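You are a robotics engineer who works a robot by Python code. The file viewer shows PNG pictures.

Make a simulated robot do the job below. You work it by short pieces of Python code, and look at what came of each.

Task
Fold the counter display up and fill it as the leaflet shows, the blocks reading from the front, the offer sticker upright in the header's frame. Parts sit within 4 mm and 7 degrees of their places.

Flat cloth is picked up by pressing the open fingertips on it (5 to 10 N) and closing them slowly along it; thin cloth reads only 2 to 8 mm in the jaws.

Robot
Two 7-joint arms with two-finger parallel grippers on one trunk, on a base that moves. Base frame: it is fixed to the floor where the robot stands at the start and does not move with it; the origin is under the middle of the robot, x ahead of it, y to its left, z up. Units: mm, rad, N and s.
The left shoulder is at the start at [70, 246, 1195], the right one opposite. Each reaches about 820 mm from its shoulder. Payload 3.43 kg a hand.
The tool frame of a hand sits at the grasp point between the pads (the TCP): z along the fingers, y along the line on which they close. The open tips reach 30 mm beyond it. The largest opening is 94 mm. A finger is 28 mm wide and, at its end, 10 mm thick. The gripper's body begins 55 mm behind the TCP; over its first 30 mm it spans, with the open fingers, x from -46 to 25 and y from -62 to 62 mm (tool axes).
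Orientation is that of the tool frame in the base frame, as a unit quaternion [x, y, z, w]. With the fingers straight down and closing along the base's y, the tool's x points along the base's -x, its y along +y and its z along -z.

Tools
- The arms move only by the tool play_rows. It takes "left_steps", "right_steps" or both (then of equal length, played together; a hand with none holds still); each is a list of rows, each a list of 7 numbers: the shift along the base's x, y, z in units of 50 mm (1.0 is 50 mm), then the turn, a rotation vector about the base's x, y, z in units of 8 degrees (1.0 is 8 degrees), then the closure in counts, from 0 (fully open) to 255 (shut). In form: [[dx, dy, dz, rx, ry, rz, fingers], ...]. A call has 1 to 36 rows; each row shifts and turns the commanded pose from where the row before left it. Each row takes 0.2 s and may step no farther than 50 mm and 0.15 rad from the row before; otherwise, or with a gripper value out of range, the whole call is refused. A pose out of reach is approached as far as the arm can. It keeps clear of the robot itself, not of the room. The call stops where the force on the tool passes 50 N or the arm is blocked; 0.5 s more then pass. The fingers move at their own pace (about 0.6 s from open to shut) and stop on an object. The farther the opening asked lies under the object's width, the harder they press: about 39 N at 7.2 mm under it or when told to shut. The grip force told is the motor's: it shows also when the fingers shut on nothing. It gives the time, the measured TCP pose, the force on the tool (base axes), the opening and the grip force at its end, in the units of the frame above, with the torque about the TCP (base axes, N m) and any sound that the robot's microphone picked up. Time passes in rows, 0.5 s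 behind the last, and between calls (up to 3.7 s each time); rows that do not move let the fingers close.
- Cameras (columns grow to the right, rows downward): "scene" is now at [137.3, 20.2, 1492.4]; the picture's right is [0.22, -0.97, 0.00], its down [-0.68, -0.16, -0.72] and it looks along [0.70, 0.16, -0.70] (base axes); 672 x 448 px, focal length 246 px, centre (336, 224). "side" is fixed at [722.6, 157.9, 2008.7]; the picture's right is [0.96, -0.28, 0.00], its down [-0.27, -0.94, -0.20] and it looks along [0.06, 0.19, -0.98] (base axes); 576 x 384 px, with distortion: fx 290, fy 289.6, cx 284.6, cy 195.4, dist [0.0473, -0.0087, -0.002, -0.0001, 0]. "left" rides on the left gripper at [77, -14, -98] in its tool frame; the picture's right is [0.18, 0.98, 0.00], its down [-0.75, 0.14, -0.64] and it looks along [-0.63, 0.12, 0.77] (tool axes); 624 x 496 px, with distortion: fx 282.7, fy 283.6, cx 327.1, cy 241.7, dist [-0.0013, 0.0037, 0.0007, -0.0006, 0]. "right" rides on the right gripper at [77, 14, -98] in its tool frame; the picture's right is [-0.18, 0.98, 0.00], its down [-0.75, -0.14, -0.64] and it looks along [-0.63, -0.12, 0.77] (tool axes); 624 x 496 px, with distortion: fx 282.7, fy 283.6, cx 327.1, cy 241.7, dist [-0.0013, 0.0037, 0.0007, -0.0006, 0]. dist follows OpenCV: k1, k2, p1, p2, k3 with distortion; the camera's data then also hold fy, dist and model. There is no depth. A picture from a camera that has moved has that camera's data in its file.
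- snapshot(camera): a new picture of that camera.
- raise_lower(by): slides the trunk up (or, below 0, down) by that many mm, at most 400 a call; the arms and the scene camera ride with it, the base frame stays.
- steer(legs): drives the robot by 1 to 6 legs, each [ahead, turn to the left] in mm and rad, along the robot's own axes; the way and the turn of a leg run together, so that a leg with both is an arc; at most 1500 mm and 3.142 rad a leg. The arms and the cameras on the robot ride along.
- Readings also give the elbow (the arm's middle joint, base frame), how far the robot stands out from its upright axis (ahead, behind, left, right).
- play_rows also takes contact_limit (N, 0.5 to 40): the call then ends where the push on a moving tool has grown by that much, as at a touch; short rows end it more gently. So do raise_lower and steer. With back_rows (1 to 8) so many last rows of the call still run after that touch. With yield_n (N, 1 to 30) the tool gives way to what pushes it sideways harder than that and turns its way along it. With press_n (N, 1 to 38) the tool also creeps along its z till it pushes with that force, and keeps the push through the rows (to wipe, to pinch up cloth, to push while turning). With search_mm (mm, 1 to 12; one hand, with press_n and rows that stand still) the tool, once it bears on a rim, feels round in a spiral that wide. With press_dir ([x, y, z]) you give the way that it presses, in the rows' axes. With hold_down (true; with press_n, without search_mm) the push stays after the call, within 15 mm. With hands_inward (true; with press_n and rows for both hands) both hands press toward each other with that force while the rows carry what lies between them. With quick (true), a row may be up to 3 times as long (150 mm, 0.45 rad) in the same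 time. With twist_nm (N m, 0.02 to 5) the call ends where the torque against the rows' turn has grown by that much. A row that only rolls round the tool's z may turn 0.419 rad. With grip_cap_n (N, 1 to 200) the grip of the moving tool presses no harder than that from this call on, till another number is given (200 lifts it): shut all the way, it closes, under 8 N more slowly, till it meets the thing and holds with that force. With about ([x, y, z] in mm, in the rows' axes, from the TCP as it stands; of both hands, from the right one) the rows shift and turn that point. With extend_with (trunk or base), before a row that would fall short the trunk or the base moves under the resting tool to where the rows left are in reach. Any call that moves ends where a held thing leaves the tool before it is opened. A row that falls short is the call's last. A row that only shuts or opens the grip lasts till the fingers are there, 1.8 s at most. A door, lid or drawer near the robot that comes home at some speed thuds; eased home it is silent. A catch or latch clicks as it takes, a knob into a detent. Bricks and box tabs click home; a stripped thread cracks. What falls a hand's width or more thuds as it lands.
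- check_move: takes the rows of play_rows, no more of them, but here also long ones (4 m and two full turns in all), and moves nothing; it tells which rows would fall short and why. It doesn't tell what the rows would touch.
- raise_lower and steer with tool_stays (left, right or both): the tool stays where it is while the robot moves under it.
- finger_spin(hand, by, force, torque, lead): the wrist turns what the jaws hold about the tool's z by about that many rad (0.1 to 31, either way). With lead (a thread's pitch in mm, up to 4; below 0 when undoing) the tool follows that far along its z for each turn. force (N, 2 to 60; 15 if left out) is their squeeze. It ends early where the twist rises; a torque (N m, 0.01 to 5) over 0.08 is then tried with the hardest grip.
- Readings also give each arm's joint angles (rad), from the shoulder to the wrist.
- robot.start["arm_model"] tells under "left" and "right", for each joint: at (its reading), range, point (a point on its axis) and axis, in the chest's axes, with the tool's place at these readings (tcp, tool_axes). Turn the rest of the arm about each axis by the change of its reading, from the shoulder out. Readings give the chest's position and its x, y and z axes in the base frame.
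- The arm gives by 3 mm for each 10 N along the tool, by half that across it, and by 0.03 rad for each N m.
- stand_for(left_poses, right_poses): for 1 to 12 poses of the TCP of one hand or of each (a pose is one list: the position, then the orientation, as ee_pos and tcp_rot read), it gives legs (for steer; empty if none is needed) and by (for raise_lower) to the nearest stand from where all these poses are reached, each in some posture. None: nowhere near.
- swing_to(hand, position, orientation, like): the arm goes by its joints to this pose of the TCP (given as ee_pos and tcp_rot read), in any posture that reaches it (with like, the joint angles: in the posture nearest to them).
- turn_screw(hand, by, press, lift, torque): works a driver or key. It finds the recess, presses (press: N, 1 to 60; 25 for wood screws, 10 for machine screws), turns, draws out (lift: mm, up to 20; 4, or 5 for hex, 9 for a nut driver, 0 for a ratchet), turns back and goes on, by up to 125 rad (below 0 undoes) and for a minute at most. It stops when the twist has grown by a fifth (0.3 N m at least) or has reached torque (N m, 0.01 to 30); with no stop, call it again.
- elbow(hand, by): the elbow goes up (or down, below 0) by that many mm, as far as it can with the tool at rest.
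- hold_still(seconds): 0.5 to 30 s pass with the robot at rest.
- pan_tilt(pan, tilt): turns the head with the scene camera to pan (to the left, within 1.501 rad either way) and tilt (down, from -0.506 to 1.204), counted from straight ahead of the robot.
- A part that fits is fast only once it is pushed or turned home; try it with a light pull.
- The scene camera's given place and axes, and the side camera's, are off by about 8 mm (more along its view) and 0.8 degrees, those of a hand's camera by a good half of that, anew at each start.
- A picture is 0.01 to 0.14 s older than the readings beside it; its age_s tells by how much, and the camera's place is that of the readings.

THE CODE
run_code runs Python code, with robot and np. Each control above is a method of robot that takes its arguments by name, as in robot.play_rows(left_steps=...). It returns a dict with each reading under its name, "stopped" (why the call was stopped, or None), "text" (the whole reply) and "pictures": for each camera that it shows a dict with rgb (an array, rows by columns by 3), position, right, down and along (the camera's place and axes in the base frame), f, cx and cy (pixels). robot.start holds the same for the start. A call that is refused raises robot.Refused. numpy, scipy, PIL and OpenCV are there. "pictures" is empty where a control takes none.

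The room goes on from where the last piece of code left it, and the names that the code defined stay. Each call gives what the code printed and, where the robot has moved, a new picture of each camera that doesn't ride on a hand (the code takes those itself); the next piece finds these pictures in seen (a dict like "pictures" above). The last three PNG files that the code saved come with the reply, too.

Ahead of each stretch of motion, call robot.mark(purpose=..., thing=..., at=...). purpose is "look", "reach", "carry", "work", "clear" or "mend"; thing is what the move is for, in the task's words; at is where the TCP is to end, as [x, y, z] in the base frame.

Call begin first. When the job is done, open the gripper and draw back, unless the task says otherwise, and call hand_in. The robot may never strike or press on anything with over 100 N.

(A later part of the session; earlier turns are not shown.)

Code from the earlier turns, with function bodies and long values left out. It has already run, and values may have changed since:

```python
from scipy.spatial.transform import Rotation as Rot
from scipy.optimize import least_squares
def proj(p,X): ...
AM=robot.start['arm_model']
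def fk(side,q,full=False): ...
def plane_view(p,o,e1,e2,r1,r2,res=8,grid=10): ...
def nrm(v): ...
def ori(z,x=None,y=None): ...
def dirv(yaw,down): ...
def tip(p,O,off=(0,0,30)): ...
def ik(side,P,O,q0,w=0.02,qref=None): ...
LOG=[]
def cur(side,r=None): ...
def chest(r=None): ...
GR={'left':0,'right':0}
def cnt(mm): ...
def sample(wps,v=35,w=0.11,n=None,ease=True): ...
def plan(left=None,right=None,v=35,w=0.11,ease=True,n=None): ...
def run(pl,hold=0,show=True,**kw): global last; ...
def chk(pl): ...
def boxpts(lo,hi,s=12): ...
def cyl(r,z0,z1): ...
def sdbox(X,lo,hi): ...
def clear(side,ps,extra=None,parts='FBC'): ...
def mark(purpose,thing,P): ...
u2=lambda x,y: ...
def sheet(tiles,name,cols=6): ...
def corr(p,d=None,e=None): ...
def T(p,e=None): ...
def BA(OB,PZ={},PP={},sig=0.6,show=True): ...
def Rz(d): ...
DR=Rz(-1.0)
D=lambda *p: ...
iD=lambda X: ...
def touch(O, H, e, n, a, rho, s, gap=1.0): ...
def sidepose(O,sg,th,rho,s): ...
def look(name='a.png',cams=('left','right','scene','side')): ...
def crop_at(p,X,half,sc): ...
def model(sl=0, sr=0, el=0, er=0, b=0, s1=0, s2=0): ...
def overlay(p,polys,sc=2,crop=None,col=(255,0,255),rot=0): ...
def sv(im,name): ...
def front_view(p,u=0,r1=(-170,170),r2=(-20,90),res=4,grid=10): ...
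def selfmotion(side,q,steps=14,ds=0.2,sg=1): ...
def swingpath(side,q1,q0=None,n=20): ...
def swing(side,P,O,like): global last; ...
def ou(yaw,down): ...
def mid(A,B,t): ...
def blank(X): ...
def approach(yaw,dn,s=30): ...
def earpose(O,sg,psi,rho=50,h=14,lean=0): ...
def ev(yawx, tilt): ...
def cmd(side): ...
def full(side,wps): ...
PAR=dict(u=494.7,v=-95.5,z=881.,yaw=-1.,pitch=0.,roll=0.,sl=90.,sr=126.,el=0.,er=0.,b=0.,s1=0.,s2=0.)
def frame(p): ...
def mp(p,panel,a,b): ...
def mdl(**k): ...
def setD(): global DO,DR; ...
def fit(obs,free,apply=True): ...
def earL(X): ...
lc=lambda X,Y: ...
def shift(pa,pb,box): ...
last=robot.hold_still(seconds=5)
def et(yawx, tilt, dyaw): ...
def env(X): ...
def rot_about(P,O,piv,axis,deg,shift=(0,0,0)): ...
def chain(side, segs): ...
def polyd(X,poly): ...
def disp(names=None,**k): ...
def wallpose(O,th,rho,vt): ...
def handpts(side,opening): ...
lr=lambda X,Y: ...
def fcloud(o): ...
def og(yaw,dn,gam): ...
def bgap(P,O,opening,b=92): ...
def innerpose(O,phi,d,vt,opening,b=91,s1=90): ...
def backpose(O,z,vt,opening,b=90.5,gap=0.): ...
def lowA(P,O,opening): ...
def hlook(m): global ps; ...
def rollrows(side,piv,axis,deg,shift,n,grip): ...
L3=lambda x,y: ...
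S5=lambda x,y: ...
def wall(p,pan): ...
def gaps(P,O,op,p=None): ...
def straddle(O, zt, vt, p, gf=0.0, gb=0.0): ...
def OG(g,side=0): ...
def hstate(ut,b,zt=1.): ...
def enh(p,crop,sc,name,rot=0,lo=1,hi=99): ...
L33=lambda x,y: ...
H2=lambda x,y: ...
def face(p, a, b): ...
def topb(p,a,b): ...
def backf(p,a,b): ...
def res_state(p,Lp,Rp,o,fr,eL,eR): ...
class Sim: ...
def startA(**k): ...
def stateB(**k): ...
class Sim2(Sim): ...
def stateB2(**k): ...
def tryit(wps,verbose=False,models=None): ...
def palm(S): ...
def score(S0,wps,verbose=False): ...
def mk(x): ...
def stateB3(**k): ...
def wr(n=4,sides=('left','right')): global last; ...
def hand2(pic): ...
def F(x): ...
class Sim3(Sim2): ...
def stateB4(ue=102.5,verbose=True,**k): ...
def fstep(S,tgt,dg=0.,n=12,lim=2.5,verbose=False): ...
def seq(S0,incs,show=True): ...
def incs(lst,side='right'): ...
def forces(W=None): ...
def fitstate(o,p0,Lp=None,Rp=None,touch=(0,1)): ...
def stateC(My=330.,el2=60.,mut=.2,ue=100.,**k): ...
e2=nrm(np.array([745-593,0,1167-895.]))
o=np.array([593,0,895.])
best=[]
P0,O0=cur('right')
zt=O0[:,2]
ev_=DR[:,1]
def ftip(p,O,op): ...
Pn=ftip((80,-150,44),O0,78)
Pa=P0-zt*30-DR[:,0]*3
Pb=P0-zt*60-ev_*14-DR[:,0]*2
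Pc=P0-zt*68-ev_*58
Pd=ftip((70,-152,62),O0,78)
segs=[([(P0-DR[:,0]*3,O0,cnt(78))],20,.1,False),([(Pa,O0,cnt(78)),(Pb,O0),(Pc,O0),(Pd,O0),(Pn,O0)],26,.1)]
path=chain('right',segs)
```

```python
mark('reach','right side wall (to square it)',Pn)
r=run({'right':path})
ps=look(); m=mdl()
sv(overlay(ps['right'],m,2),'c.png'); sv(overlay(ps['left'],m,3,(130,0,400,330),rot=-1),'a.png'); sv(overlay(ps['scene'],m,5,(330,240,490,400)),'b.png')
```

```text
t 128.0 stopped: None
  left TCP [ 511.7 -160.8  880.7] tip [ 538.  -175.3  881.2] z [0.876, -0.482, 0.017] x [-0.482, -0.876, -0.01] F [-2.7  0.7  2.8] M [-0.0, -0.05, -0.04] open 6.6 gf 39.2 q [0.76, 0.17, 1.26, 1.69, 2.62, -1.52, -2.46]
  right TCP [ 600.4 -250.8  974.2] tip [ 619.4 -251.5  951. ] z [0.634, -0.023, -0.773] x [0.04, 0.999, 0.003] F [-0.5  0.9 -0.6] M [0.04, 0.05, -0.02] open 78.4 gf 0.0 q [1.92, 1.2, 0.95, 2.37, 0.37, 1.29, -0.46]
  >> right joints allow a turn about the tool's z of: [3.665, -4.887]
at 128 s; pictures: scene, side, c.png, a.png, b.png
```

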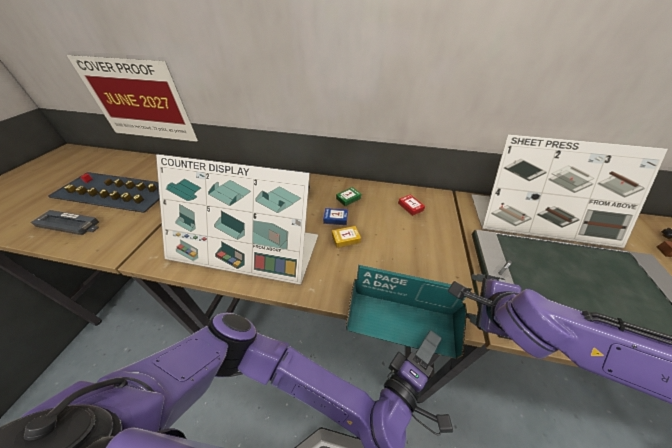

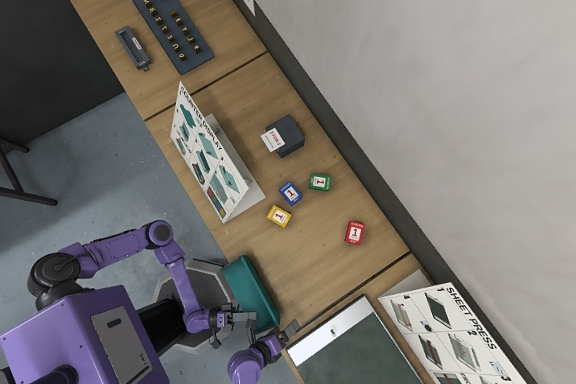

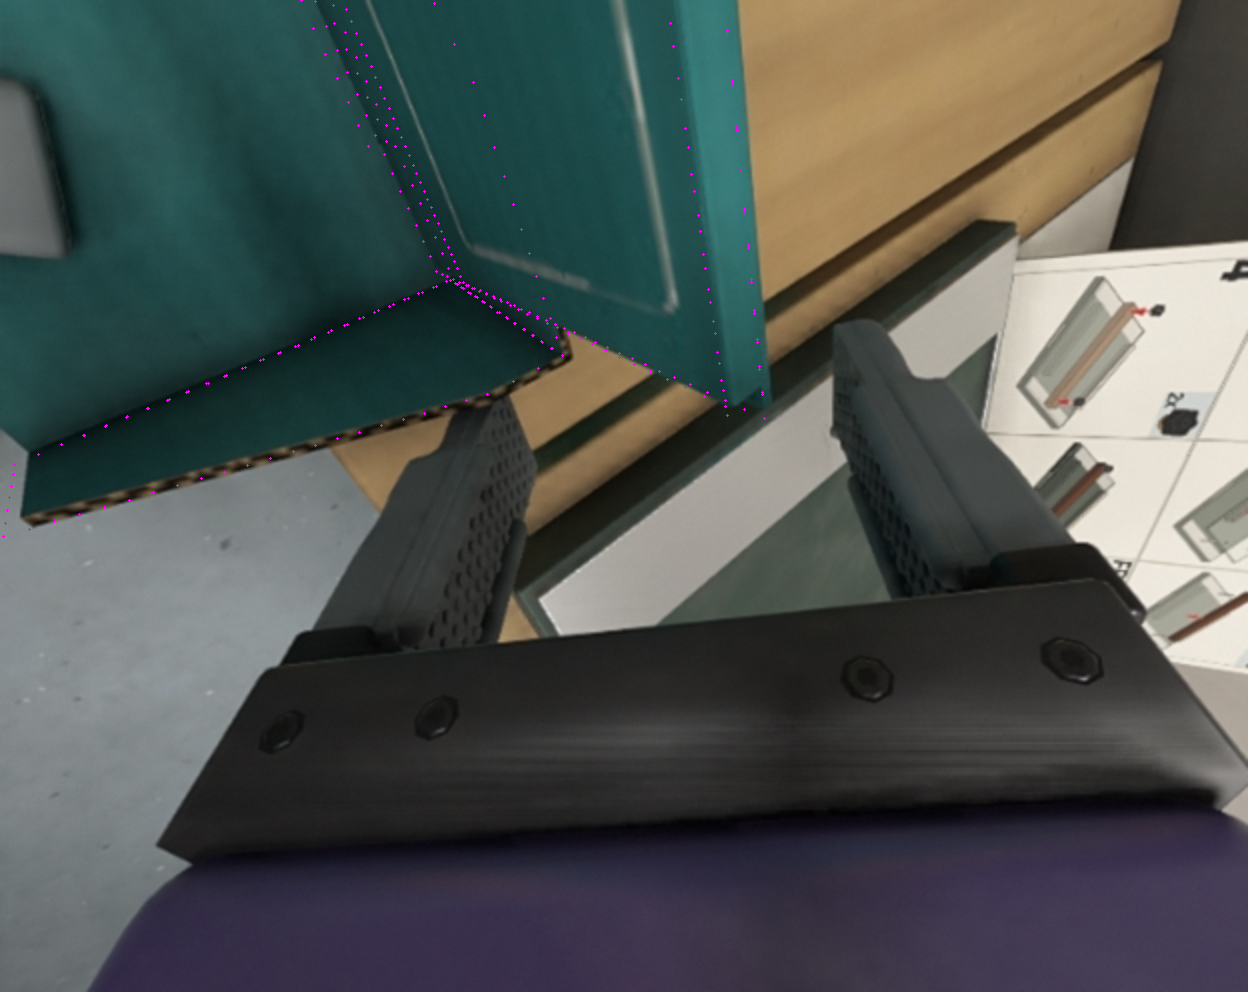

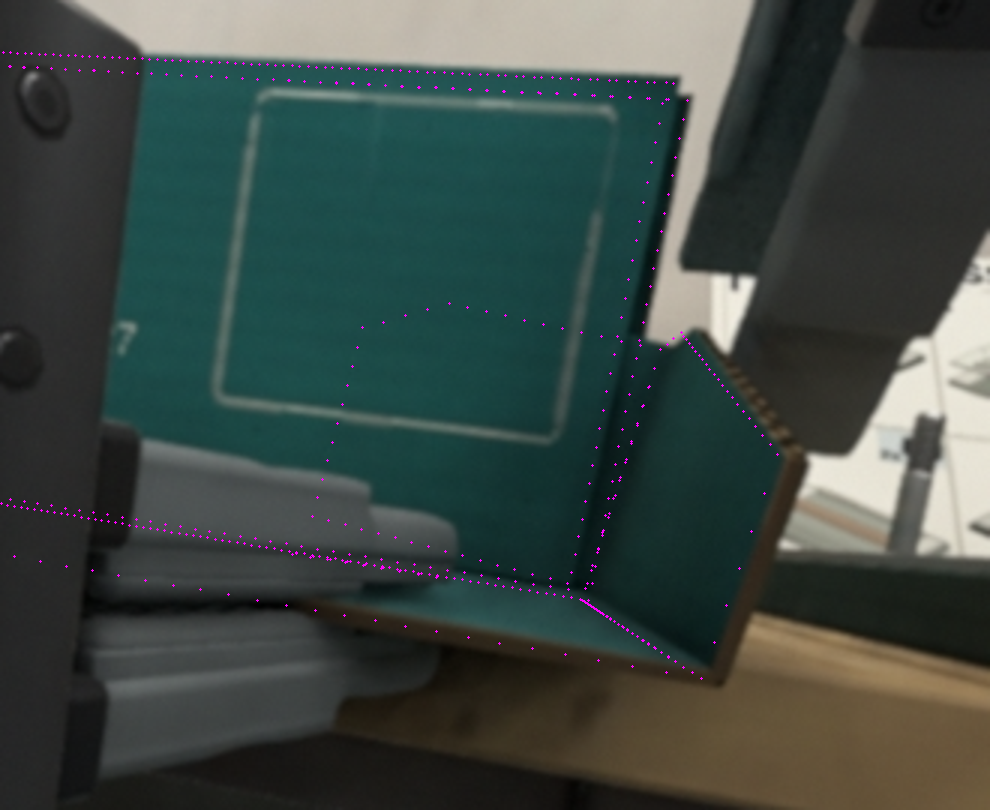

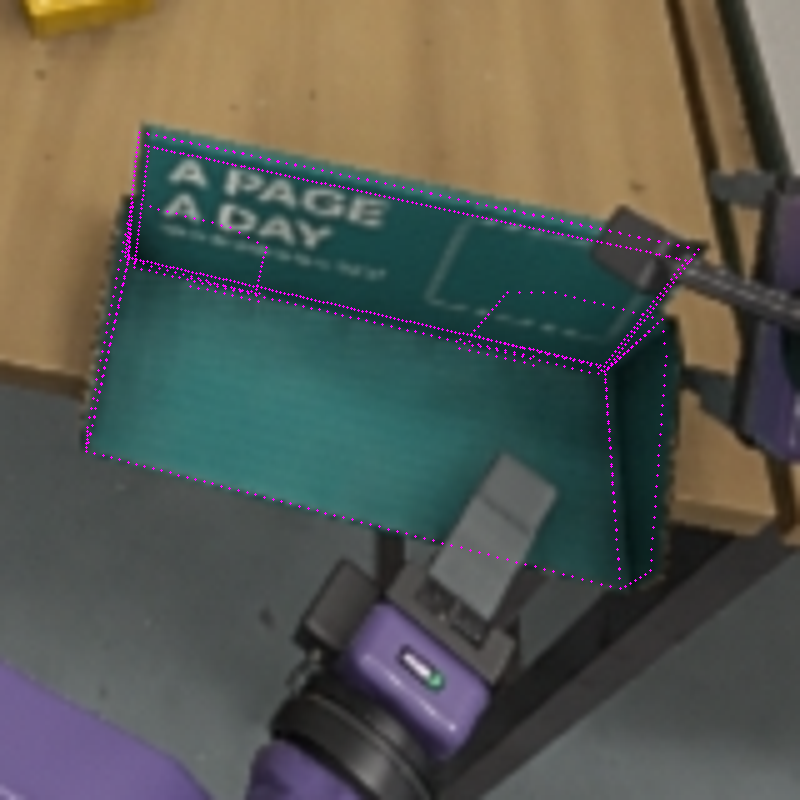

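```python
P0,O0=cur('right'); Pt=P0+DR[:,1]*15
mark('work','right side wall (square it)',Pt)
r=run({'right':[(P0+(Pt-P0)*t,O0,GR['right']) for t in (0,.35,.65,.88,1)]},contact_limit=6)
ps=look(); m=mdl(sr=92)
sv(overlay(ps['right'],m,2),'c.png'); sv(overlay(ps['left'],m,3,(130,0,400,330),rot=-1),'a.png')
```

```text
t 129.2 stopped: None
  left TCP [ 511.8 -160.7  880.6] tip [ 538.1 -175.1  881.1] z [0.876, -0.481, 0.018] x [-0.481, -0.877, -0.011] F [-3.3  0.6  3.3] M [-0.04, -0.05, 0.09] open 6.6 gf 38.4 q [0.76, 0.17, 1.26, 1.69, 2.62, -1.52, -2.46]
  right TCP [ 599.  -237.   975.8] tip [ 618.1 -237.7  952.6] z [0.635, -0.024, -0.772] x [0.04, 0.999, 0.002] F [-0.  -3.1  0.2] M [-0.16, -0.01, 0.04] open 78.4 gf 0.1 q [1.92, 1.14, 0.96, 2.36, 0.36, 1.32, -0.43]
  >> right joints allow a turn about the tool's z of: [3.665, -4.887]
at 129 s; pictures: scene, side, c.png, a.png
```

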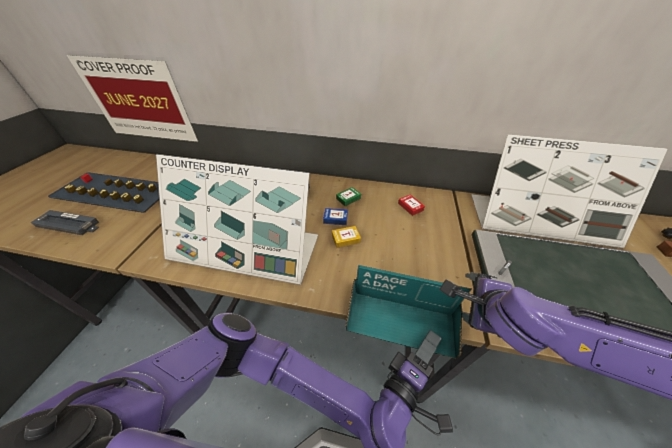

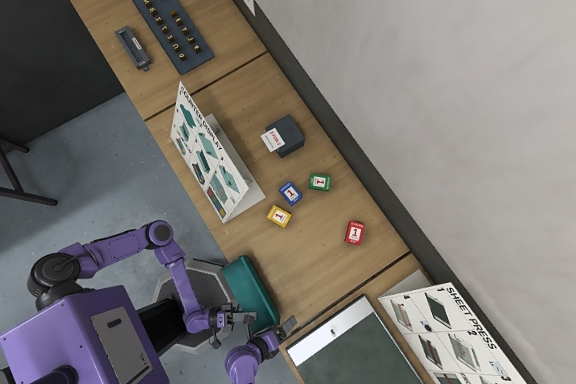

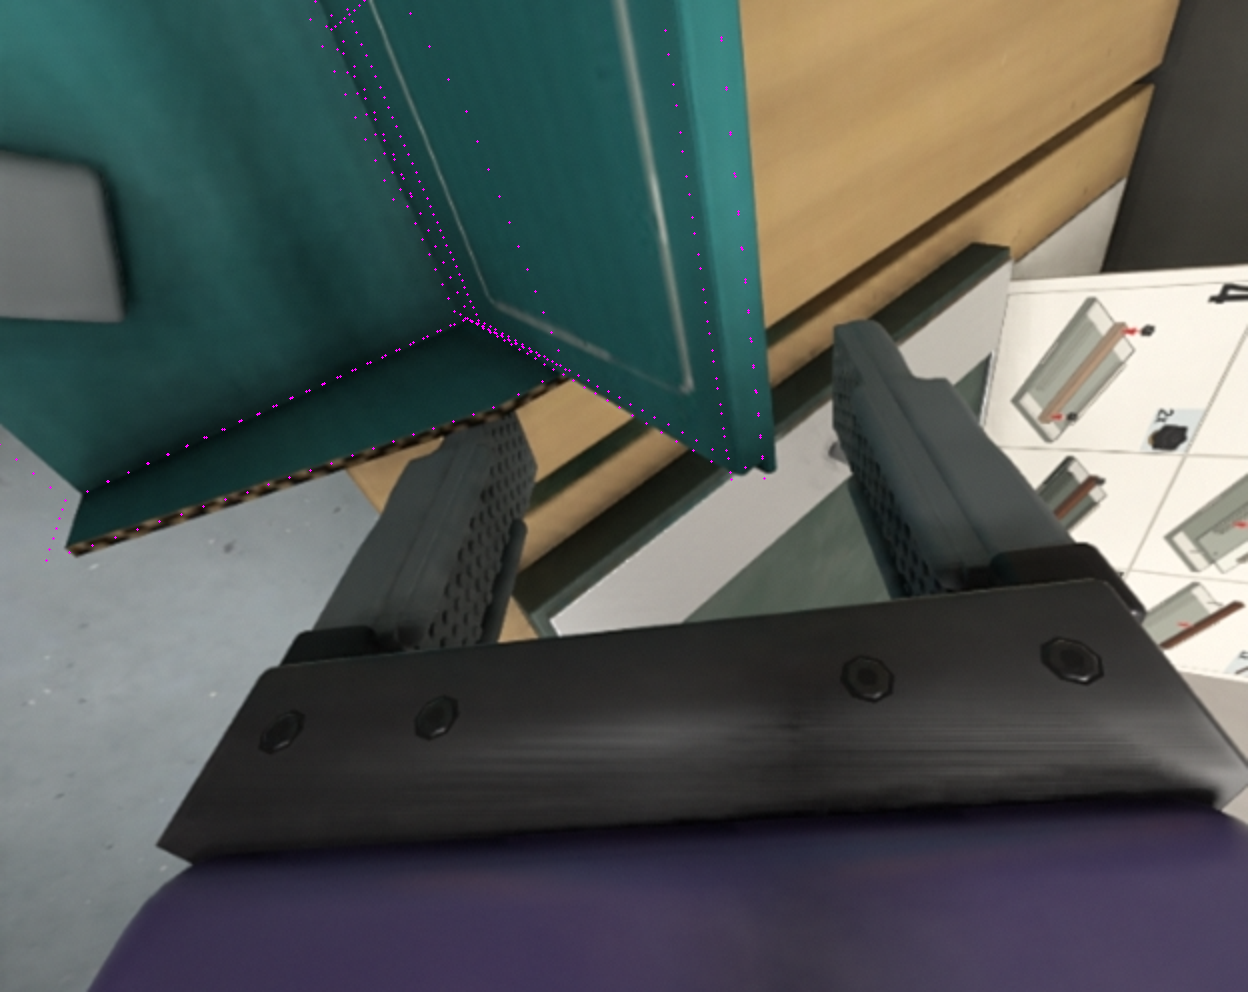

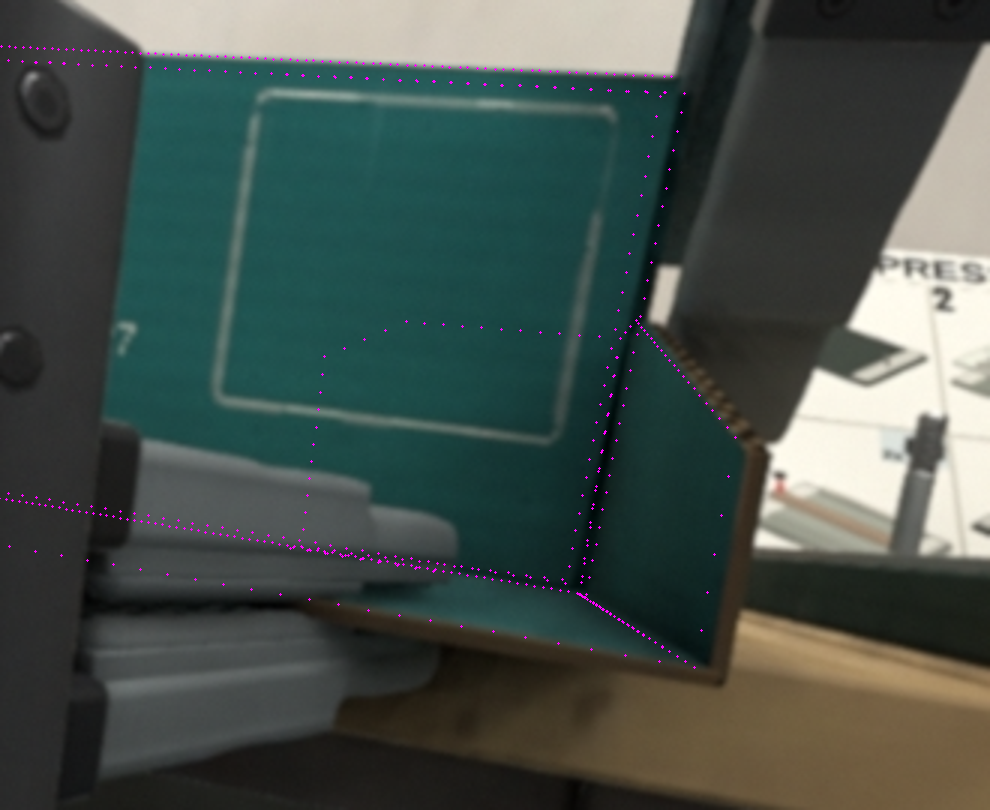

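```python
BL={'yellow':(794,85,118),'blue':(877,138,97),'green':(996,117,-39),'red':(1001,-117,43)}
def ikst(side,P,O,st,q0,w=0.01):
    Rc=Rot.from_euler('z',st[2],degrees=True).as_matrix(); ch=np.array([st[0],st[1],1196+st[3]])
    q,e,a=ik(side,Rc.T@(np.array(P,float)-ch),Rc.T@O,np.array(q0,float),w); pts=fk(side,q,True)[2]@Rc.T+ch; rg=np.array(AM[side]['range'])
    arm=np.vstack([np.linspace(pts[1],pts[3],8),np.linspace(pts[3],pts[5],8)]); E=env(arm)
    return q,e,np.minimum(q-rg[:,0],rg[:,1]-q).min(),pts,E['board'].min()
def down(yaw,pitch=0): # fingers down, camera towards the block's foot; yaw = direction of the block's top
    return ori(dirv(yaw,90-pitch),x=-dirv(yaw,0))
def evalst(st,ud,vd,show=True):
    qR=[1.6,.9,1.1,1.9,.8,1.3,-.5]; L=[]
    for k,(u,v,y) in BL.items(): L.append((k,'right',np.array([u,v,920.])-dirv(y,0)*28,down(y),[1.6,.9,1.1,1.7,.8,1.3,1.0-np.radians(y)]))
    for dv in(90,-90): L.append(('place%d'%dv,'right',np.array([ud-8,vd+dv,920.]),down(0),[1.6,.9,1.1,2,.8,1.3,1.0]))
    O=ori(dirv(50,3),x=dirv(-40,0)); L.append(('sticker','right',tip((901,327,953),O),O,[1.2,.6,1.2,1.6,2.2,.8,0]))
    O=ou(90,30); L.append(('press','right',tip((ud+103,vd-66,945),O),O,[1.34,1.12,1.47,1.71,2.19,1.19,-1.63]))
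    O=ori([.19,-.45,-.87],x=(0,1,0)); L.append(('apply','left',tip((ud+89,vd-55,970),O),O,[1.5,.6,1.2,1.6,1.,1.,0]))
    for nm,s,P,O,q0 in L:
        q,e,mg,pts,cb=ikst(s,P,O,st,q0)
        print('  %-9s'%nm,np.round(q,2).tolist(),'err %.0f margin %.2f dist %.0f board %.0f elbow'%(e,mg,np.linalg.norm(pts[5]-pts[1]),cb),pts[3].round())
for st,ud,vd in [((400,90,5,0),720,-110),((350,60,15,0),700,-110),((340,110,10,0),690,-100)]:
    print(st,ud,vd); evalst(st,ud,vd)
```

```text
(400, 90, 5, 0) 720 -110
  yellow    [1.07, 0.59, 1.82, 2.0, 0.46, 2.1, 1.79] err 0 margin 0.51 dist 389 board 136 elbow [ 731. -265. 1079.]
  blue      [1.19, 0.37, 1.78, 1.61, 0.55, 2.01, 2.06] err 0 margin 0.77 dist 476 board 155 elbow [ 759. -203. 1096.]
  green     [0.87, -0.17, 2.57, 1.12, -1.04, 2.86, 3.0] err 31 margin 0.00 dist 560 board 177 elbow [ 715.  -63. 1032.]
  red       [1.43, 0.87, 1.52, 1.5, 0.98, 1.69, 2.6] err 0 margin 0.40 dist 497 board 389 elbow [ 715. -333. 1166.]
  place90   [0.2, 0.63, 2.48, 2.46, -0.57, 2.86, 3.0] err 4 margin 0.00 dist 267 board 199 elbow [ 576. -297.  960.]
  place-90  [2.6, 2.19, 0.3, 2.51, 0.18, 2.31, 3.0] err 6 margin 0.00 dist 253 board 374 elbow [ 455. -395. 1044.]
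  sticker   [0.74, 0.23, 1.74, 1.64, 2.6, -0.64, 0.08] err 0 margin 0.26 dist 470 board 107 elbow [ 691. -169.  986.]
  press     [1.31, 1.64, 1.41, 1.87, 2.27, 1.29, -2.15] err 0 margin 0.59 dist 421 board 396 elbow [ 524. -439. 1189.]
  apply     [1.17, -0.27, 1.8, 1.39, 0.5, 1.57, 2.53] err 0 margin 0.13 dist 518 board -2 elbow [ 709.  258. 1096.]
(350, 60, 15, 0) 700 -110
  yellow    [1.15, 0.72, 1.78, 1.94, 0.61, 1.97, 1.88] err 0 margin 0.57 dist 403 board 136 elbow [ 736. -268. 1106.]
  blue      [1.24, 0.5, 1.75, 1.54, 0.66, 1.93, 2.11] err 0 margin 0.81 dist 490 board 155 elbow [ 757. -202. 1115.]
  green     [1.0, -0.02, 2.57, 0.98, -0.9, 2.86, 3.0] err 42 margin 0.00 dist 579 board 177 elbow [ 723.  -71. 1060.]
  red       [1.47, 0.99, 1.47, 1.45, 1.04, 1.65, 2.62] err 0 margin 0.38 dist 507 board 389 elbow [ 715. -332. 1174.]
  place90   [2.11, 0.84, 0.72, 2.46, 1.14, 1.21, -1.71] err 0 margin 0.05 dist 267 board 192 elbow [ 717. -306. 1284.]
  place-90  [2.66, 0.19, -0.4, 2.51, 0.2, -0.2, -0.28] err 12 margin 0.00 dist 253 board 374 elbow [ 647. -184. 1434.]
  sticker   [0.77, 0.32, 1.82, 1.58, 2.6, -0.65, 0.16] err 0 margin 0.27 dist 483 board 107 elbow [ 694. -169.  997.]
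  press     [1.34, 1.83, 1.35, 1.92, 2.32, 1.23, -2.15] err 0 margin 0.54 dist 408 board 410 elbow [ 512. -449. 1200.]
  apply     [1.25, -0.4, 1.74, 1.2, 0.71, 1.44, 2.39] err 0 margin 0.00 dist 549 board 55 elbow [ 626.  245. 1121.]
(340, 110, 10, 0) 690 -100
  yellow    [1.21, 0.75, 1.73, 1.92, 0.67, 1.91, 1.79] err 0 margin 0.59 dist 408 board 136 elbow [ 697. -257. 1118.]
  blue      [1.27, 0.5, 1.72, 1.52, 0.7, 1.89, 2.02] err 0 margin 0.85 dist 495 board 155 elbow [ 725. -187. 1122.]
  green     [0.99, -0.03, 2.57, 1.0, -0.9, 2.86, 3.0] err 48 margin 0.00 dist 577 board 162 elbow [ 699.  -52. 1059.]
  red       [1.46, 0.89, 1.48, 1.28, 1.05, 1.66, 2.46] err 0 margin 0.54 dist 536 board 383 elbow [ 688. -289. 1172.]
  place90   [2.14, 0.88, 0.69, 2.45, 1.14, 1.21, -1.86] err 0 margin 0.06 dist 270 board 183 elbow [ 666. -297. 1284.]
  place-90  [2.71, 0.25, -0.42, 2.5, -0.18, -0.17, -0.04] err 0 margin 0.01 dist 255 board 363 elbow [ 605. -177. 1437.]
  sticker   [0.8, 0.37, 1.79, 1.61, 2.56, -0.56, 0.19] err 0 margin 0.30 dist 476 board 107 elbow [ 668. -162. 1006.]
  press     [1.32, 1.7, 1.39, 1.79, 2.29, 1.35, -2.21] err 0 margin 0.57 dist 438 board 396 elbow [ 492. -409. 1193.]
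  apply     [1.45, -0.4, 1.57, 1.14, 0.99, 1.24, 2.57] err 3 margin 0.00 dist 558 board 62 elbow [ 640.  270. 1165.]
at 129 s; pictures: none, as the robot has not moved
```

```python
def RZ(d): return Rot.from_euler('z',d,degrees=True).as_matrix()
def stnow():
    ch,yw=chest(); return (ch[0],ch[1],np.degrees(yw),ch[2]-1196)
def xf(P,O,a,b):   # pose riding with the robot from stand a to stand b
    R=RZ(b[2]-a[2]); return R@(np.array(P,float)-[a[0],a[1],a[3]])+[b[0],b[1],b[3]],R@O
def blk(X,names=None):
    d=np.full(len(X),1e9)
    for k,(u,v,y) in BL.items():
        if names is None or k in names: d=np.minimum(d,sdbox((X-[u,v,0])@RZ(y),(-41,-29,880),(41,29,906)))
    return d
def ext(X): return dict(blocks=blk(X),disp=sdbox(X,(912,284,880),(1032,403,951)),display=np.min(list(disp()(X).values()),0))
def tr(side,poses,st,q,step=3,r=48,ex=None):
    best={}; q=np.array(q,float); mx=0
    for i,(P,O,*g) in enumerate(poses):
        q1,e,mg,pts,cb=ikst(side,P,O,st,q); mx=max(mx,np.abs(q1-q).max()) if i else 0; q=q1
        arm=np.vstack([np.linspace(pts[1],pts[3],10),np.linspace(pts[3],pts[5],12)]); E=env(arm); E.update((ex or ext)(arm))
        for k,d in E.items():
            if d.min()-r<best.get(k,(80,))[0]: best[k]=(round(float(d.min()-r)),i)
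        if i%step==0 or i==len(poses)-1: print('  ',i,np.round(q,2).tolist(),'e%.0f m%.2f d%.0f'%(e,mg,np.linalg.norm(pts[5]-pts[1])),'elbow',pts[3].round(),'wrist',pts[5].round())
    print('   links',best,'max dq %.2f'%mx); return q
S0=stnow(); S1=(231,88,45,0); print(S0)
def opick(yaw,dn): return ori(dirv(yaw,dn),x=dirv(yaw+90,0))
Opk=opick(42,4); Ppk=tip((903,323,954),Opk)
Opre=opick(47,18); Ppre=np.array([838,190,1030.])
Pt,Ot=xf(Ppre,Opre,S1,S0); print(Pt,Ot)
P0,O0=cur('right')
pR=plan(right=[(P0-DR[:,1]*22+[0,0,4],O0),(P0+[5,-70,50],mid(O0,Ot,.25)),(Pt,Ot,cnt(34))],v=35)['right']; print(len(pR))
q=tr('right',pR,S0,last['right_joint angles']); clear('right',pR[1:],ext)
pR2=sample([(Ppre,Opre,cnt(34)),(Ppk-Opk[:,2]*45+[0,0,5],Opk,cnt(34)),(Ppk,Opk,cnt(34))],25); q=tr('right',pR2,S1,q); clear('right',pR2,ext)
```

```text
(np.float64(124.88996369397694), np.float64(-17.408531486518964), np.float64(-0.12126274645263665), np.float64(-1.9000000000003183))
[ 625.5 -375.6 1028.1] [[-0.   0.3  1. ]
 [ 1.   0.   0. ]
 [-0.   1.  -0.3]]
10
   0 [1.92, 1.14, 0.96, 2.36, 0.36, 1.32, -0.43] e0 m0.15 d295 elbow [ 335. -517. 1227.] wrist [ 479. -232. 1123.]
   3 [2.01, 1.42, 0.96, 2.42, 0.4, 1.26, -0.65] e0 m0.10 d280 elbow [ 263. -546. 1208.] wrist [ 470. -288. 1152.]
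   6 [1.98, 1.7, 0.9, 2.42, 0.13, 0.93, -0.6] e0 m0.09 d279 elbow [ 188. -554. 1172.] wrist [ 450. -350. 1122.]
   9 [2.02, 1.79, 0.77, 2.36, -0.2, 0.69, -0.33] e0 m0.16 d297 elbow [ 163. -551. 1156.] wrist [ 445. -381. 1087.]
   links {} max dq 0.14
right clearance {('F', 'table'): (44.3, 0), ('F', 'press'): (37.8, 1), ('F', 'display'): (6.3, 0), ('B', 'display'): (34.8, 0)}
   0 [2.02, 1.79, 0.77, 2.36, -0.2, 0.69, -0.33] e0 m0.16 d297 elbow [ 636. -261. 1158.] wrist [ 715.   58. 1089.]
   3 [1.9, 1.4, 0.63, 2.22, -0.86, 1.08, 0.24] e0 m0.30 d334 elbow [ 704. -187. 1194.] wrist [ 704.  100. 1021.]
   6 [1.69, 1.04, 0.73, 1.96, -0.94, 1.33, 0.38] e0 m0.55 d398 elbow [ 741.  -90. 1194.] wrist [718. 161. 972.]
   8 [1.68, 0.99, 0.75, 1.86, -0.9, 1.27, 0.44] e0 m0.65 d422 elbow [ 743.  -74. 1193.] wrist [740. 176. 969.]
   links {'board': (12, 5), 'display': (62, 3), 'blocks': (43, 8), 'table': (42, 8), 'foot': (34, 8)} max dq 0.28
right clearance {('B', 'board'): (-2.2, 8), ('B', 'display'): (36.8, 2), ('C', 'board'): (-4.2, 0), ('B', 'blocks'): (19.5, 4), ('B', 'table'): (17.1, 8), ('B', 'foot'): (11.7, 7), ('F', 'blocks'): (58.1, 4), ('F', 'disp'): (0.5, 8), ('F', 'table'): (42.8, 8), ('F', 'foot'): (44.7, 6)}
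at 129 s; pictures: none, as the robot has not moved
```

```python
def sph(r,z,n=120):
    k=np.arange(n)+.5; ph=np.arccos(1-2*k/n); th=np.pi*(1+5**.5)*k; return np.c_[np.cos(th)*np.sin(ph),np.sin(th)*np.sin(ph),np.cos(ph)]*r+[0,0,z]
def handpts(side,opening):
    o=opening/2; sy=-1 if side=='left' else 1
    F=np.vstack([boxpts((-14,o,5),(14,o+10,30),7),boxpts((-14,-o-10,5),(14,-o,30),7),boxpts((-14,o,-55),(14,o+17,5),8),boxpts((-14,-o-17,-55),(14,-o,5),8)])
    B=np.vstack([boxpts((-46,-64,-85),(25,64,-55)),boxpts((-46,-60,-115),(35,60,-85)),cyl(45,-160,-115),sph(66,-190)])
    return F,B,boxpts((60,sy*14-20,-130),(105,sy*14+20,-85))
S1=(205,50,40,0); S2=(205,50,-5,0)
Opk=opick(47,4); Ppk=tip((902,324,954),Opk)
Opre=opick(47,16); Ppre=np.array([845,125,1030.])
Pt,Ot=xf(Ppre,Opre,S1,S0); print(Pt)
P0,O0=cur('right')
pR=plan(right=[(P0-DR[:,1]*22+[0,0,4],O0),(P0+[15,-70,50],mid(O0,Ot,.3)),(Pt,Ot,cnt(34))],v=35)['right']; print(len(pR))
q=tr('right',pR,S0,last['right_joint angles']); clear('right',pR[1:],ext)
sw=[xf(Pt,Ot,S0,(S0[0],S0[1],a,0))+(cnt(34),) for a in np.linspace(0,40,9)]+[xf(Pt,Ot,S0,(S0[0]+(S1[0]-S0[0])*t,S0[1]+(S1[1]-S0[1])*t,40,0))+(cnt(34),) for t in np.linspace(0,1,5)]; clear('right',sw,ext)
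pR2=sample([(Ppre,Opre,cnt(34)),(np.array([860,205,995.]),opick(47,11),cnt(34)),(Ppk-Opk[:,2]*45+[0,0,4],Opk,cnt(34)),(Ppk,Opk,cnt(34))],25); q=tr('right',pR2,S1,q); clear('right',pR2,ext); qpk=q
def inpl(al,cam,tilt=0):   # fingers at angle al from up towards left in the v-z plane; camera at al+cam
    f=lambda a:np.array([0,np.sin(np.radians(a)),np.cos(np.radians(a))])
    return Rot.from_euler('y',-tilt,degrees=True).as_matrix()@ori(f(al),x=f(al+cam))
Orh=RZ(-5)@inpl(90,90); Prh=np.array([545,-105,1110.])
pR3=sample([(Ppk,Opk,255),(Ppk+[-45,-40,15],Opk,255),(np.array([845,150,1030.]),opick(50,10),255),(xf(Prh,Orh,S2,S1)[0]+[150,-40,0],mid(opick(50,10),xf(Prh,Orh,S2,S1)[1],.5),255),(*xf(Prh,Orh,S2,S1),255)],35); q=tr('right',pR3,S1,q); clear('right',pR3,ext); qrh=q
print('LEFT')
Olh=RZ(-5)@inpl(245,90); Plh=np.array([548,10,1140.]); Pl1,Ol1=xf(Plh,Olh,S2,S0); Pl0,Ol0=cur('left')
pL=plan(left=[(Pl0-Ol0[:,2]*55,Ol0,cnt(26)),(Pl0+[-60,60,90],mid(Ol0,Ol1,.3)),(Pl1,Ol1)],v=35)['left']; print(len(pL),Pl1)
q=tr('left',pL,S0,last['left_joint angles']); clear('left',pL[1:],ext)
Oap=inpl(205,90,11); Pap=tip(D(88,-52,90),Oap); print(Oap[:,2],Pap)
pL2=sample([(Plh,Olh,255),(Pap+[-35,0,40],Oap,255),(Pap,Oap,255)],30); q=tr('left',pL2,S2,q); clear('left',pL2,ext)
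Opr=inpl(130,90); Ppr=tip(D(103,-78,62),Opr)
pR4=sample([(Prh,Orh,255),(Ppr-Opr[:,2]*110,Opr,cnt(50)),(Ppr,Opr,cnt(50))],30); q=tr('right',pR4,S2,qrh); clear('right',pR4,ext)
```

```text
[ 662.6 -372.5 1028.1]
10
   0 [1.92, 1.14, 0.96, 2.36, 0.36, 1.32, -0.43] e0 m0.15 d295 elbow [ 335. -517. 1227.] wrist [ 479. -232. 1123.]
   3 [2.01, 1.42, 0.96, 2.41, 0.39, 1.22, -0.64] e0 m0.11 d283 elbow [ 261. -547. 1207.] wrist [ 472. -292. 1149.]
   6 [1.97, 1.63, 0.91, 2.34, 0.14, 0.81, -0.53] e0 m0.17 d301 elbow [ 206. -555. 1180.] wrist [ 470. -357. 1116.]
   9 [1.99, 1.65, 0.8, 2.21, -0.29, 0.55, -0.1] e0 m0.30 d335 elbow [ 202. -554. 1175.] wrist [ 481. -394. 1081.]
   links {} max dq 0.17
right clearance {('F', 'table'): (44.4, 0), ('F', 'press'): (37.7, 1), ('F', 'display'): (6.8, 0), ('B', 'display'): (35.0, 0), ('F', 'bolt'): (49.6, 8)}
right clearance {('F', 'bolt'): (27.2, 1), ('C', 'display'): (46.6, 2), ('B', 'display'): (10.4, 3), ('C', 'board'): (30.7, 13)}
   0 [1.99, 1.65, 0.8, 2.21, -0.29, 0.55, -0.1] e0 m0.30 d335 elbow [ 610. -311. 1177.] wrist [ 720.   -9. 1082.]
   3 [1.86, 1.35, 0.82, 2.07, -0.61, 0.71, 0.26] e0 m0.44 d372 elbow [ 661. -252. 1200.] wrist [ 732.   41. 1052.]
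   6 [1.64, 1.04, 0.89, 1.88, -0.87, 0.99, 0.45] e0 m0.63 d418 elbow [ 698. -170. 1189.] wrist [726. 104. 996.]
   9 [1.54, 0.82, 0.95, 1.63, -0.89, 1.02, 0.54] e0 m0.88 d472 elbow [ 707. -106. 1172.] wrist [745. 159. 970.]
   10 [1.54, 0.8, 0.95, 1.59, -0.88, 1.0, 0.56] e0 m0.92 d480 elbow [ 707. -101. 1171.] wrist [752. 164. 969.]
   links {'board': (33, 7), 'blocks': (31, 8), 'display': (67, 7), 'table': (42, 10), 'foot': (35, 10)} max dq 0.15
right clearance {('C', 'board'): (10.1, 4), ('B', 'blocks'): (9.2, 7), ('F', 'blocks'): (47.2, 6), ('B', 'board'): (16.2, 7), ('B', 'foot'): (12.1, 9), ('F', 'disp'): (0.6, 10), ('B', 'table'): (17.1, 10), ('F', 'table'): (42.8, 10), ('F', 'foot'): (45.7, 8)}
   0 [1.54, 0.8, 0.95, 1.59, -0.88, 1.0, 0.56] e0 m0.92 d480 elbow [ 707. -101. 1171.] wrist [752. 164. 969.]
   3 [1.61, 1.02, 0.9, 1.91, -0.92, 1.08, 0.42] e0 m0.60 d411 elbow [ 699. -163. 1184.] wrist [708. 111. 990.]
   6 [1.79, 1.48, 0.89, 2.13, -0.76, 0.64, 0.33] e0 m0.38 d356 elbow [ 640. -280. 1188.] wrist [ 723.   15. 1052.]
   9 [1.85, 1.68, 0.9, 2.25, -1.07, 0.46, 0.43] e0 m0.27 d326 elbow [ 602. -318. 1176.] wrist [ 710.  -16. 1075.]
   12 [1.83, 1.76, 0.9, 2.28, -1.79, 0.46, 0.85] e0 m0.23 d316 elbow [ 582. -332. 1170.] wrist [ 701.  -34. 1071.]
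   15 [1.72, 1.79, 1.0, 2.3, -2.37, 0.6, 1.09] e0 m0.22 d312 elbow [ 575. -337. 1174.] wrist [ 698.  -43. 1070.]
   18 [1.65, 1.78, 1.06, 2.3, -2.76, 0.76, 1.14] e0 m0.10 d312 elbow [ 577. -336. 1179.] wrist [ 697.  -42. 1070.]
   21 [0.7, 1.71, 1.99, 2.3, -2.86, 0.92, 0.92] e0 m0.00 d311 elbow [ 604. -316. 1214.] wrist [ 695.  -23. 1077.]
   24 [0.14, 1.79, 2.57, 2.39, -2.86, 0.91, 0.7] e9 m0.00 d286 elbow [ 615. -301. 1245.] wrist [ 670.   -6. 1095.]
   27 [0.17, 1.83, 2.57, 2.5, -2.86, 0.81, 0.59] e21 m0.00 d258 elbow [ 611. -302. 1257.] wrist [ 642.   -2. 1110.]
   links {'table': (42, 0), 'board': (22, 2), 'foot': (35, 0), 'blocks': (32, 0), 'display': (58, 4)} max dq 0.56
right clearance {('F', 'table'): (59.8, 0), ('F', 'disp'): (-0.0, 0), ('B', 'table'): (17.1, 0), ('B', 'board'): (4.8, 2), ('B', 'foot'): (13.5, 1), ('B', 'blocks'): (12.5, 0), ('C', 'board'): (-0.9, 4), ('B', 'display'): (47.3, 18), ('F', 'board'): (-1.9, 16), ('C', 'display'): (1.2, 21)}
LEFT
20 [ 470.   -28.1 1138.1]
   0 [0.76, 0.16, 1.27, 1.68, 2.62, -1.52, -2.45] e0 m0.25 d461 elbow [389. 248. 978.] wrist [346. -70. 877.]
   3 [0.71, 0.3, 1.23, 1.93, 2.62, -1.61, -2.48] e0 m0.25 d406 elbow [374. 287. 972.] wrist [293. -30. 896.]
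   6 [0.66, 0.48, 1.45, 2.26, 2.86, -1.39, -2.69] e0 m0.00 d321 elbow [359. 335. 979.] wrist [304.   4. 991.]
   9 [0.21, 0.57, 1.86, 2.45, 2.86, -1.04, -3.0] e15 m0.00 d272 elbow [259. 361. 943.] wrist [ 308.   41. 1033.]
   12 [2.89, -0.26, 0.63, 2.51, 2.86, -1.02, -0.19] e14 m0.00 d253 elbow [ 288.  138. 1455.] wrist [ 391.   77. 1141.]
   15 [2.84, 0.21, 0.52, 2.51, 2.17, -0.65, 0.11] e3 m0.00 d253 elbow [ 304.  273. 1460.] wrist [ 421.  114. 1189.]
   18 [2.89, 0.27, 0.4, 2.4, 1.6, -0.83, 0.89] e0 m0.08 d284 elbow [ 293.  296. 1460.] wrist [ 464.  141. 1216.]
   19 [2.88, 0.28, 0.39, 2.38, 1.56, -0.87, 0.96] e0 m0.08 d289 elbow [ 294.  297. 1459.] wrist [ 470.  144. 1218.]
   links {} max dq 1.97
left clearance {('F', 'table'): (14.4, 0), ('F', 'display'): (0.9, 0), ('B', 'display'): (27.6, 0)}
[ 0.2 -0.4 -0.9] [ 580.4 -138.6  999. ]
   0 [2.88, 0.28, 0.39, 2.38, 1.56, -0.87, 0.96] e0 m0.08 d289 elbow [ 400.  349. 1461.] wrist [ 563.  182. 1220.]
   3 [2.95, 0.04, 0.57, 2.3, 1.58, -0.67, 1.08] e0 m0.02 d312 elbow [ 375.  277. 1476.] wrist [ 546.  109. 1241.]
   6 [2.97, -0.24, 0.78, 2.08, 1.1, -0.43, 1.66] e0 m0.00 d369 elbow [ 357.  195. 1465.] wrist [ 524.    3. 1246.]
   9 [2.75, -0.4, 0.83, 1.89, 0.28, -0.28, 2.38] e0 m0.00 d416 elbow [ 402.  146. 1427.] wrist [ 524.  -58. 1190.]
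   11 [2.62, -0.4, 0.78, 1.83, 0.12, -0.25, 2.45] e0 m0.00 d430 elbow [ 432.  144. 1409.] wrist [ 548.  -58. 1168.]
   links {} max dq 0.37
left clearance {('F', 'display'): (-0.8, 11), ('B', 'display'): (31.9, 11)}
   0 [0.17, 1.83, 2.57, 2.5, -2.86, 0.81, 0.59] e21 m0.00 d258 elbow [ 243. -486. 1257.] wrist [ 477. -295. 1110.]
   3 [0.12, 2.14, 2.57, 2.41, -2.86, 1.04, 0.47] e28 m0.00 d283 elbow [ 238. -453. 1342.] wrist [ 482. -356. 1133.]
   6 [-0.14, 2.57, 2.57, 2.2, -2.86, 1.36, 0.17] e45 m0.00 d337 elbow [ 295. -377. 1424.] wrist [ 498. -432. 1162.]
   9 [-0.28, 2.57, 2.57, 2.14, -2.86, 1.2, 0.11] e61 m0.00 d355 elbow [ 325. -380. 1415.] wrist [ 502. -448. 1137.]
   12 [-0.11, 2.17, 2.57, 2.35, -2.86, 0.62, 0.33] e64 m0.00 d298 elbow [ 273. -452. 1343.] wrist [ 470. -372. 1084.]
   13 [-0.11, 2.13, 2.57, 2.37, -2.86, 0.56, 0.34] e65 m0.00 d294 elbow [ 271. -458. 1333.] wrist [ 467. -364. 1078.]
   links {} max dq 0.39
right clearance {('C', 'display'): (46.3, 2), ('F', 'display'): (14.5, 11), ('B', 'display'): (12.8, 13), ('C', 'press'): (30.1, 13), ('F', 'table'): (54.9, 13), ('C', 'table'): (59.1, 13)}
at 129 s; pictures: none, as the robot has not moved
```

```python
def iknat(side,P,O,st,ez=None,show=True,tag=''):
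    Rc=RZ(st[2]); ch=np.array([st[0],st[1],1196+st[3]]); Pl=Rc.T@(np.array(P,float)-ch); Ol=Rc.T@O; rg=np.array(AM[side]['range']); out=[]
    wz=(Pl-190*Ol[:,2])[2]; ez=(wz/2+20) if ez is None else ez-ch[2]
    for j5 in(-2.2,-.7,.7,2.2):
        for j6 in(-1.2,1.2):
            for j7 in(-1.8,1.8):
                def f(q):
                    p,o,pts,ax=fk(side,q,True); return np.r_[(p-Pl)/100,Rot.from_matrix(o@Ol.T).as_rotvec()*2,(pts[3][2]-ez)/1000]
                r=least_squares(f,[1.4,.8,1.3,1.8,j5,j6,j7],bounds=(rg[:,0],rg[:,1]),max_nfev=40); q=r.x
                if np.abs(r.fun[:6]).max()<.01 and abs(r.fun[6])<.02 and q[2]>0 and all(np.abs(q[4:]-o[4:]).max()>.3 for o in out): out.append(q)
    if show:
        for q in out:
            pts=fk(side,q,True)[2]@Rc.T+ch; print(tag,np.round(q,2).tolist(),'m%.2f d%.0f'%(np.minimum(q-rg[:,0],rg[:,1]-q).min(),np.linalg.norm(pts[5]-pts[1])),'elbow',pts[3].round())
    return out
Prh=np.array([560,-110,1120.]); Orh=RZ(-5)@inpl(100,90); Olh=RZ(-5)@inpl(255,90); Plh=np.array([570,0,1135.])
iknat('right',Ppk,Opk,S1,1170,tag='pick')
iknat('right',Prh,Orh,S2,tag='Rhand')
iknat('right',Ppr,Opr,S2,tag='press')
iknat('right',Ppr,inpl(130,-90),S2,tag='press cam up')
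iknat('left',Plh,Olh,S2,tag='Lhand')
iknat('left',Pap,Oap,S2,tag='apply')
S3=(345,38,20,0)
def dnf(yaw,pitch=15): return ori(dirv(yaw,90-pitch),x=dirv(yaw,0))
for k,(u,v,y) in BL.items(): iknat('right',tip(np.array([u,v,888.])-dirv(y,0)*28,dnf(y)),dnf(y),S3,1170,tag=k)
iknat('right',tip((780,-180,888),dnf(0)),dnf(0),S3,1170,tag='place');
```

```text
pick [1.53, 0.81, 0.96, 1.59, -0.88, 0.99, 0.56] m0.92 d480 elbow [ 707. -102. 1170.]
pick [1.53, 0.81, 0.96, 1.59, 2.79, -0.99, -2.05] m0.07 d480 elbow [ 707. -102. 1170.]
Rhand [1.74, 1.51, 1.25, 2.31, 0.01, -0.89, -1.32] m0.20 d309 elbow [ 274. -492. 1194.]
Rhand [1.74, 1.51, 1.25, 2.31, 2.68, 0.89, 1.35] m0.18 d309 elbow [ 274. -492. 1194.]
press [1.06, 1.38, 1.81, 1.99, -0.56, -1.21, -1.05] m0.53 d392 elbow [ 304. -486. 1161.]
press [1.06, 1.38, 1.81, 1.99, 1.91, 1.21, 1.42] m0.53 d392 elbow [ 305. -486. 1161.]
press cam up [1.06, 1.38, 1.8, 1.99, -0.56, -1.21, 2.09] m0.53 d392 elbow [ 305. -486. 1161.]
press cam up [1.06, 1.38, 1.8, 1.99, 1.91, 1.21, -1.72] m0.53 d392 elbow [ 305. -486. 1161.]
Lhand [1.67, 1.02, 1.43, 2.31, -0.5, -0.39, 2.22] m0.20 d309 elbow [ 492.  504. 1210.]
Lhand [1.67, 1.02, 1.43, 2.31, 2.44, 0.39, -1.11] m0.20 d309 elbow [ 492.  504. 1210.]
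apply [1.6, 0.14, 1.47, 1.83, -1.5, -1.28, -2.54] m0.47 d430 elbow [ 587.  273. 1202.]
apply [1.6, 0.13, 1.47, 1.83, 0.93, 1.28, -0.1] m0.54 d430 elbow [ 587.  273. 1202.]
yellow [1.46, 0.94, 1.42, 1.97, -1.16, -1.38, 2.83] m0.18 d395 elbow [ 750. -308. 1170.]
yellow [1.46, 0.94, 1.42, 1.97, 1.19, 1.39, -1.1] m0.54 d395 elbow [ 750. -308. 1170.]
blue [1.48, 0.74, 1.42, 1.68, 1.21, 1.33, -0.8] m0.83 d462 elbow [ 772. -254. 1170.]
green [1.5, 0.28, 1.39, 1.12, -1.27, -1.73, -0.7] m0.69 d560 elbow [ 781. -122. 1170.]
green [1.5, 0.28, 1.39, 1.12, 0.81, 1.73, 1.38] m0.69 d560 elbow [ 781. -122. 1170.]
red [1.33, 1.29, 1.59, 1.72, -1.32, -1.31, -2.73] m0.27 d454 elbow [ 688. -386. 1170.]
red [1.33, 1.29, 1.59, 1.72, 1.09, 1.31, -0.32] m0.80 d454 elbow [ 688. -386. 1170.]
at 129 s; pictures: none, as the robot has not moved
```

```python
S2=(205,50,0,0)
Olh=inpl(265,90); Plh=np.array([555,-20,1092.]); Plw=Plh-Olh[:,2]*70
Pl1,Ol1=xf(Plw,Olh,S2,S0); print(Pl1)
sol=iknat('left',Pl1,Ol1,S0,1050,tag='wait'); qw=[q for q in sol if q[5]>0][0]
Pl0,Ol0=cur('left'); Plr=Pl0-Ol0[:,2]*50+[0,12,10]
qr=ikst('left',Plr,Ol0,S0,last['left_joint angles'])[0]; print(qr.round(2))
sp=swingpath('left',qw,qr); clear('left',[x[:3] for x in sp],ext)
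for x in sp[::3]: print(x[0].round(),x[1][:,2].round(2),'cam',(x[0]+x[1]@[77,-14,-98]).round(),'elbow',x[3].round())
Ppre=np.array([845,120,1055.]); Opre=opick(47,18); Pt,Ot=xf(Ppre,Opre,S1,S0)
sw=[xf(Pt,Ot,S0,(S0[0],S0[1],a,0))+(cnt(34),) for a in np.linspace(0,40,9)]+[xf(Pt,Ot,S0,(S0[0]+(S1[0]-S0[0])*t,S0[1]+(S1[1]-S0[1])*t,40,0))+(cnt(34),) for t in np.linspace(0,1,5)]; clear('right',sw,ext)
sw=[xf(Pl1,Ol1,S0,(S0[0],S0[1],a,0))+(cnt(34),) for a in np.linspace(0,40,9)]+[xf(Pl1,Ol1,S0,S1)+(cnt(34),)]; clear('left',sw,ext)
Oap=inpl(190,90,11); Pap=tip(D(88,-58,90),Oap)
q=tr('left',sample([(Plw,Olh,255),(Plh,Olh,255),(Pap+[-35,20,45],mid(Olh,Oap,.8),255),(Pap,Oap,255)],30),S2,qw)
```

```text
[ 474.9  -18.4 1096.2]
wait [0.55, 0.97, 2.32, 2.35, -0.9, -0.64, 2.35] m0.16 d297 elbow [ 308.  455. 1050.]
wait [0.55, 0.97, 2.32, 2.35, 1.91, 0.64, -1.12] m0.16 d297 elbow [ 308.  455. 1050.]
[ 0.7  0.3  1.2  1.9  2.6 -1.6 -2.5]
left clearance {('F', 'table'): (28.5, 3), ('F', 'display'): (-0.6, 0), ('B', 'display'): (14.3, 6), ('B', 'table'): (54.0, 6)}
[ 468. -125.  890.] [ 0.9 -0.5  0. ] cam [ 345. -145.  901.] elbow [375. 283. 972.]
[ 498. -128.  915.] [ 0.8 -0.6  0. ] cam [ 380. -125.  957.] elbow [369. 311. 976.]
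[ 521. -125.  953.] [ 0.7 -0.7  0. ] cam [ 415.  -91. 1010.] elbow [362. 339. 982.]
[ 534. -113.  995.] [ 0.6 -0.8  0.1] cam [ 446.  -48. 1057.] elbow [352. 366. 991.]
[ 533.  -94. 1037.] [ 0.5 -0.9  0.1] cam [ 470.   -5. 1099.] elbow [ 342.  392. 1003.]
[ 519.  -69. 1070.] [ 0.3 -0.9  0.1] cam [ 485.   32. 1136.] elbow [ 330.  417. 1018.]
[ 495.  -40. 1090.] [ 0.1 -1.   0. ] cam [ 490.   59. 1166.] elbow [ 317.  441. 1036.]
right clearance {('F', 'bolt'): (48.9, 1), ('B', 'display'): (32.4, 3), ('C', 'board'): (31.8, 13)}
left clearance {}
   0 [0.55, 0.97, 2.32, 2.35, 1.91, 0.64, -1.12] e0 m0.16 d297 elbow [ 387.  523. 1052.] wrist [ 555.  239. 1115.]
   3 [0.71, 0.76, 2.11, 2.28, 1.61, 0.54, -0.82] e0 m0.24 d318 elbow [ 435.  478. 1035.] wrist [ 555.  173. 1109.]
   6 [0.94, 0.55, 1.96, 2.21, 1.02, 0.78, -0.31] e0 m0.30 d334 elbow [ 492.  425. 1052.] wrist [ 546.  107. 1145.]
   9 [1.2, 0.38, 1.83, 2.13, 0.84, 1.11, -0.17] e0 m0.38 d356 elbow [ 538.  377. 1101.] wrist [ 534.   53. 1186.]
   12 [1.43, 0.17, 1.72, 1.97, 0.83, 1.39, -0.17] e0 m0.54 d395 elbow [ 563.  317. 1159.] wrist [ 522.  -12. 1212.]
   15 [1.58, -0.08, 1.58, 1.68, 0.88, 1.59, -0.27] e0 m0.32 d462 elbow [ 561.  244. 1199.] wrist [ 527.  -91. 1203.]
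   17 [1.6, -0.18, 1.52, 1.52, 0.9, 1.63, -0.36] e0 m0.22 d495 elbow [ 555.  216. 1203.] wrist [ 544. -119. 1185.]
   links {} max dq 0.23
at 129 s; pictures: none, as the robot has not moved
```

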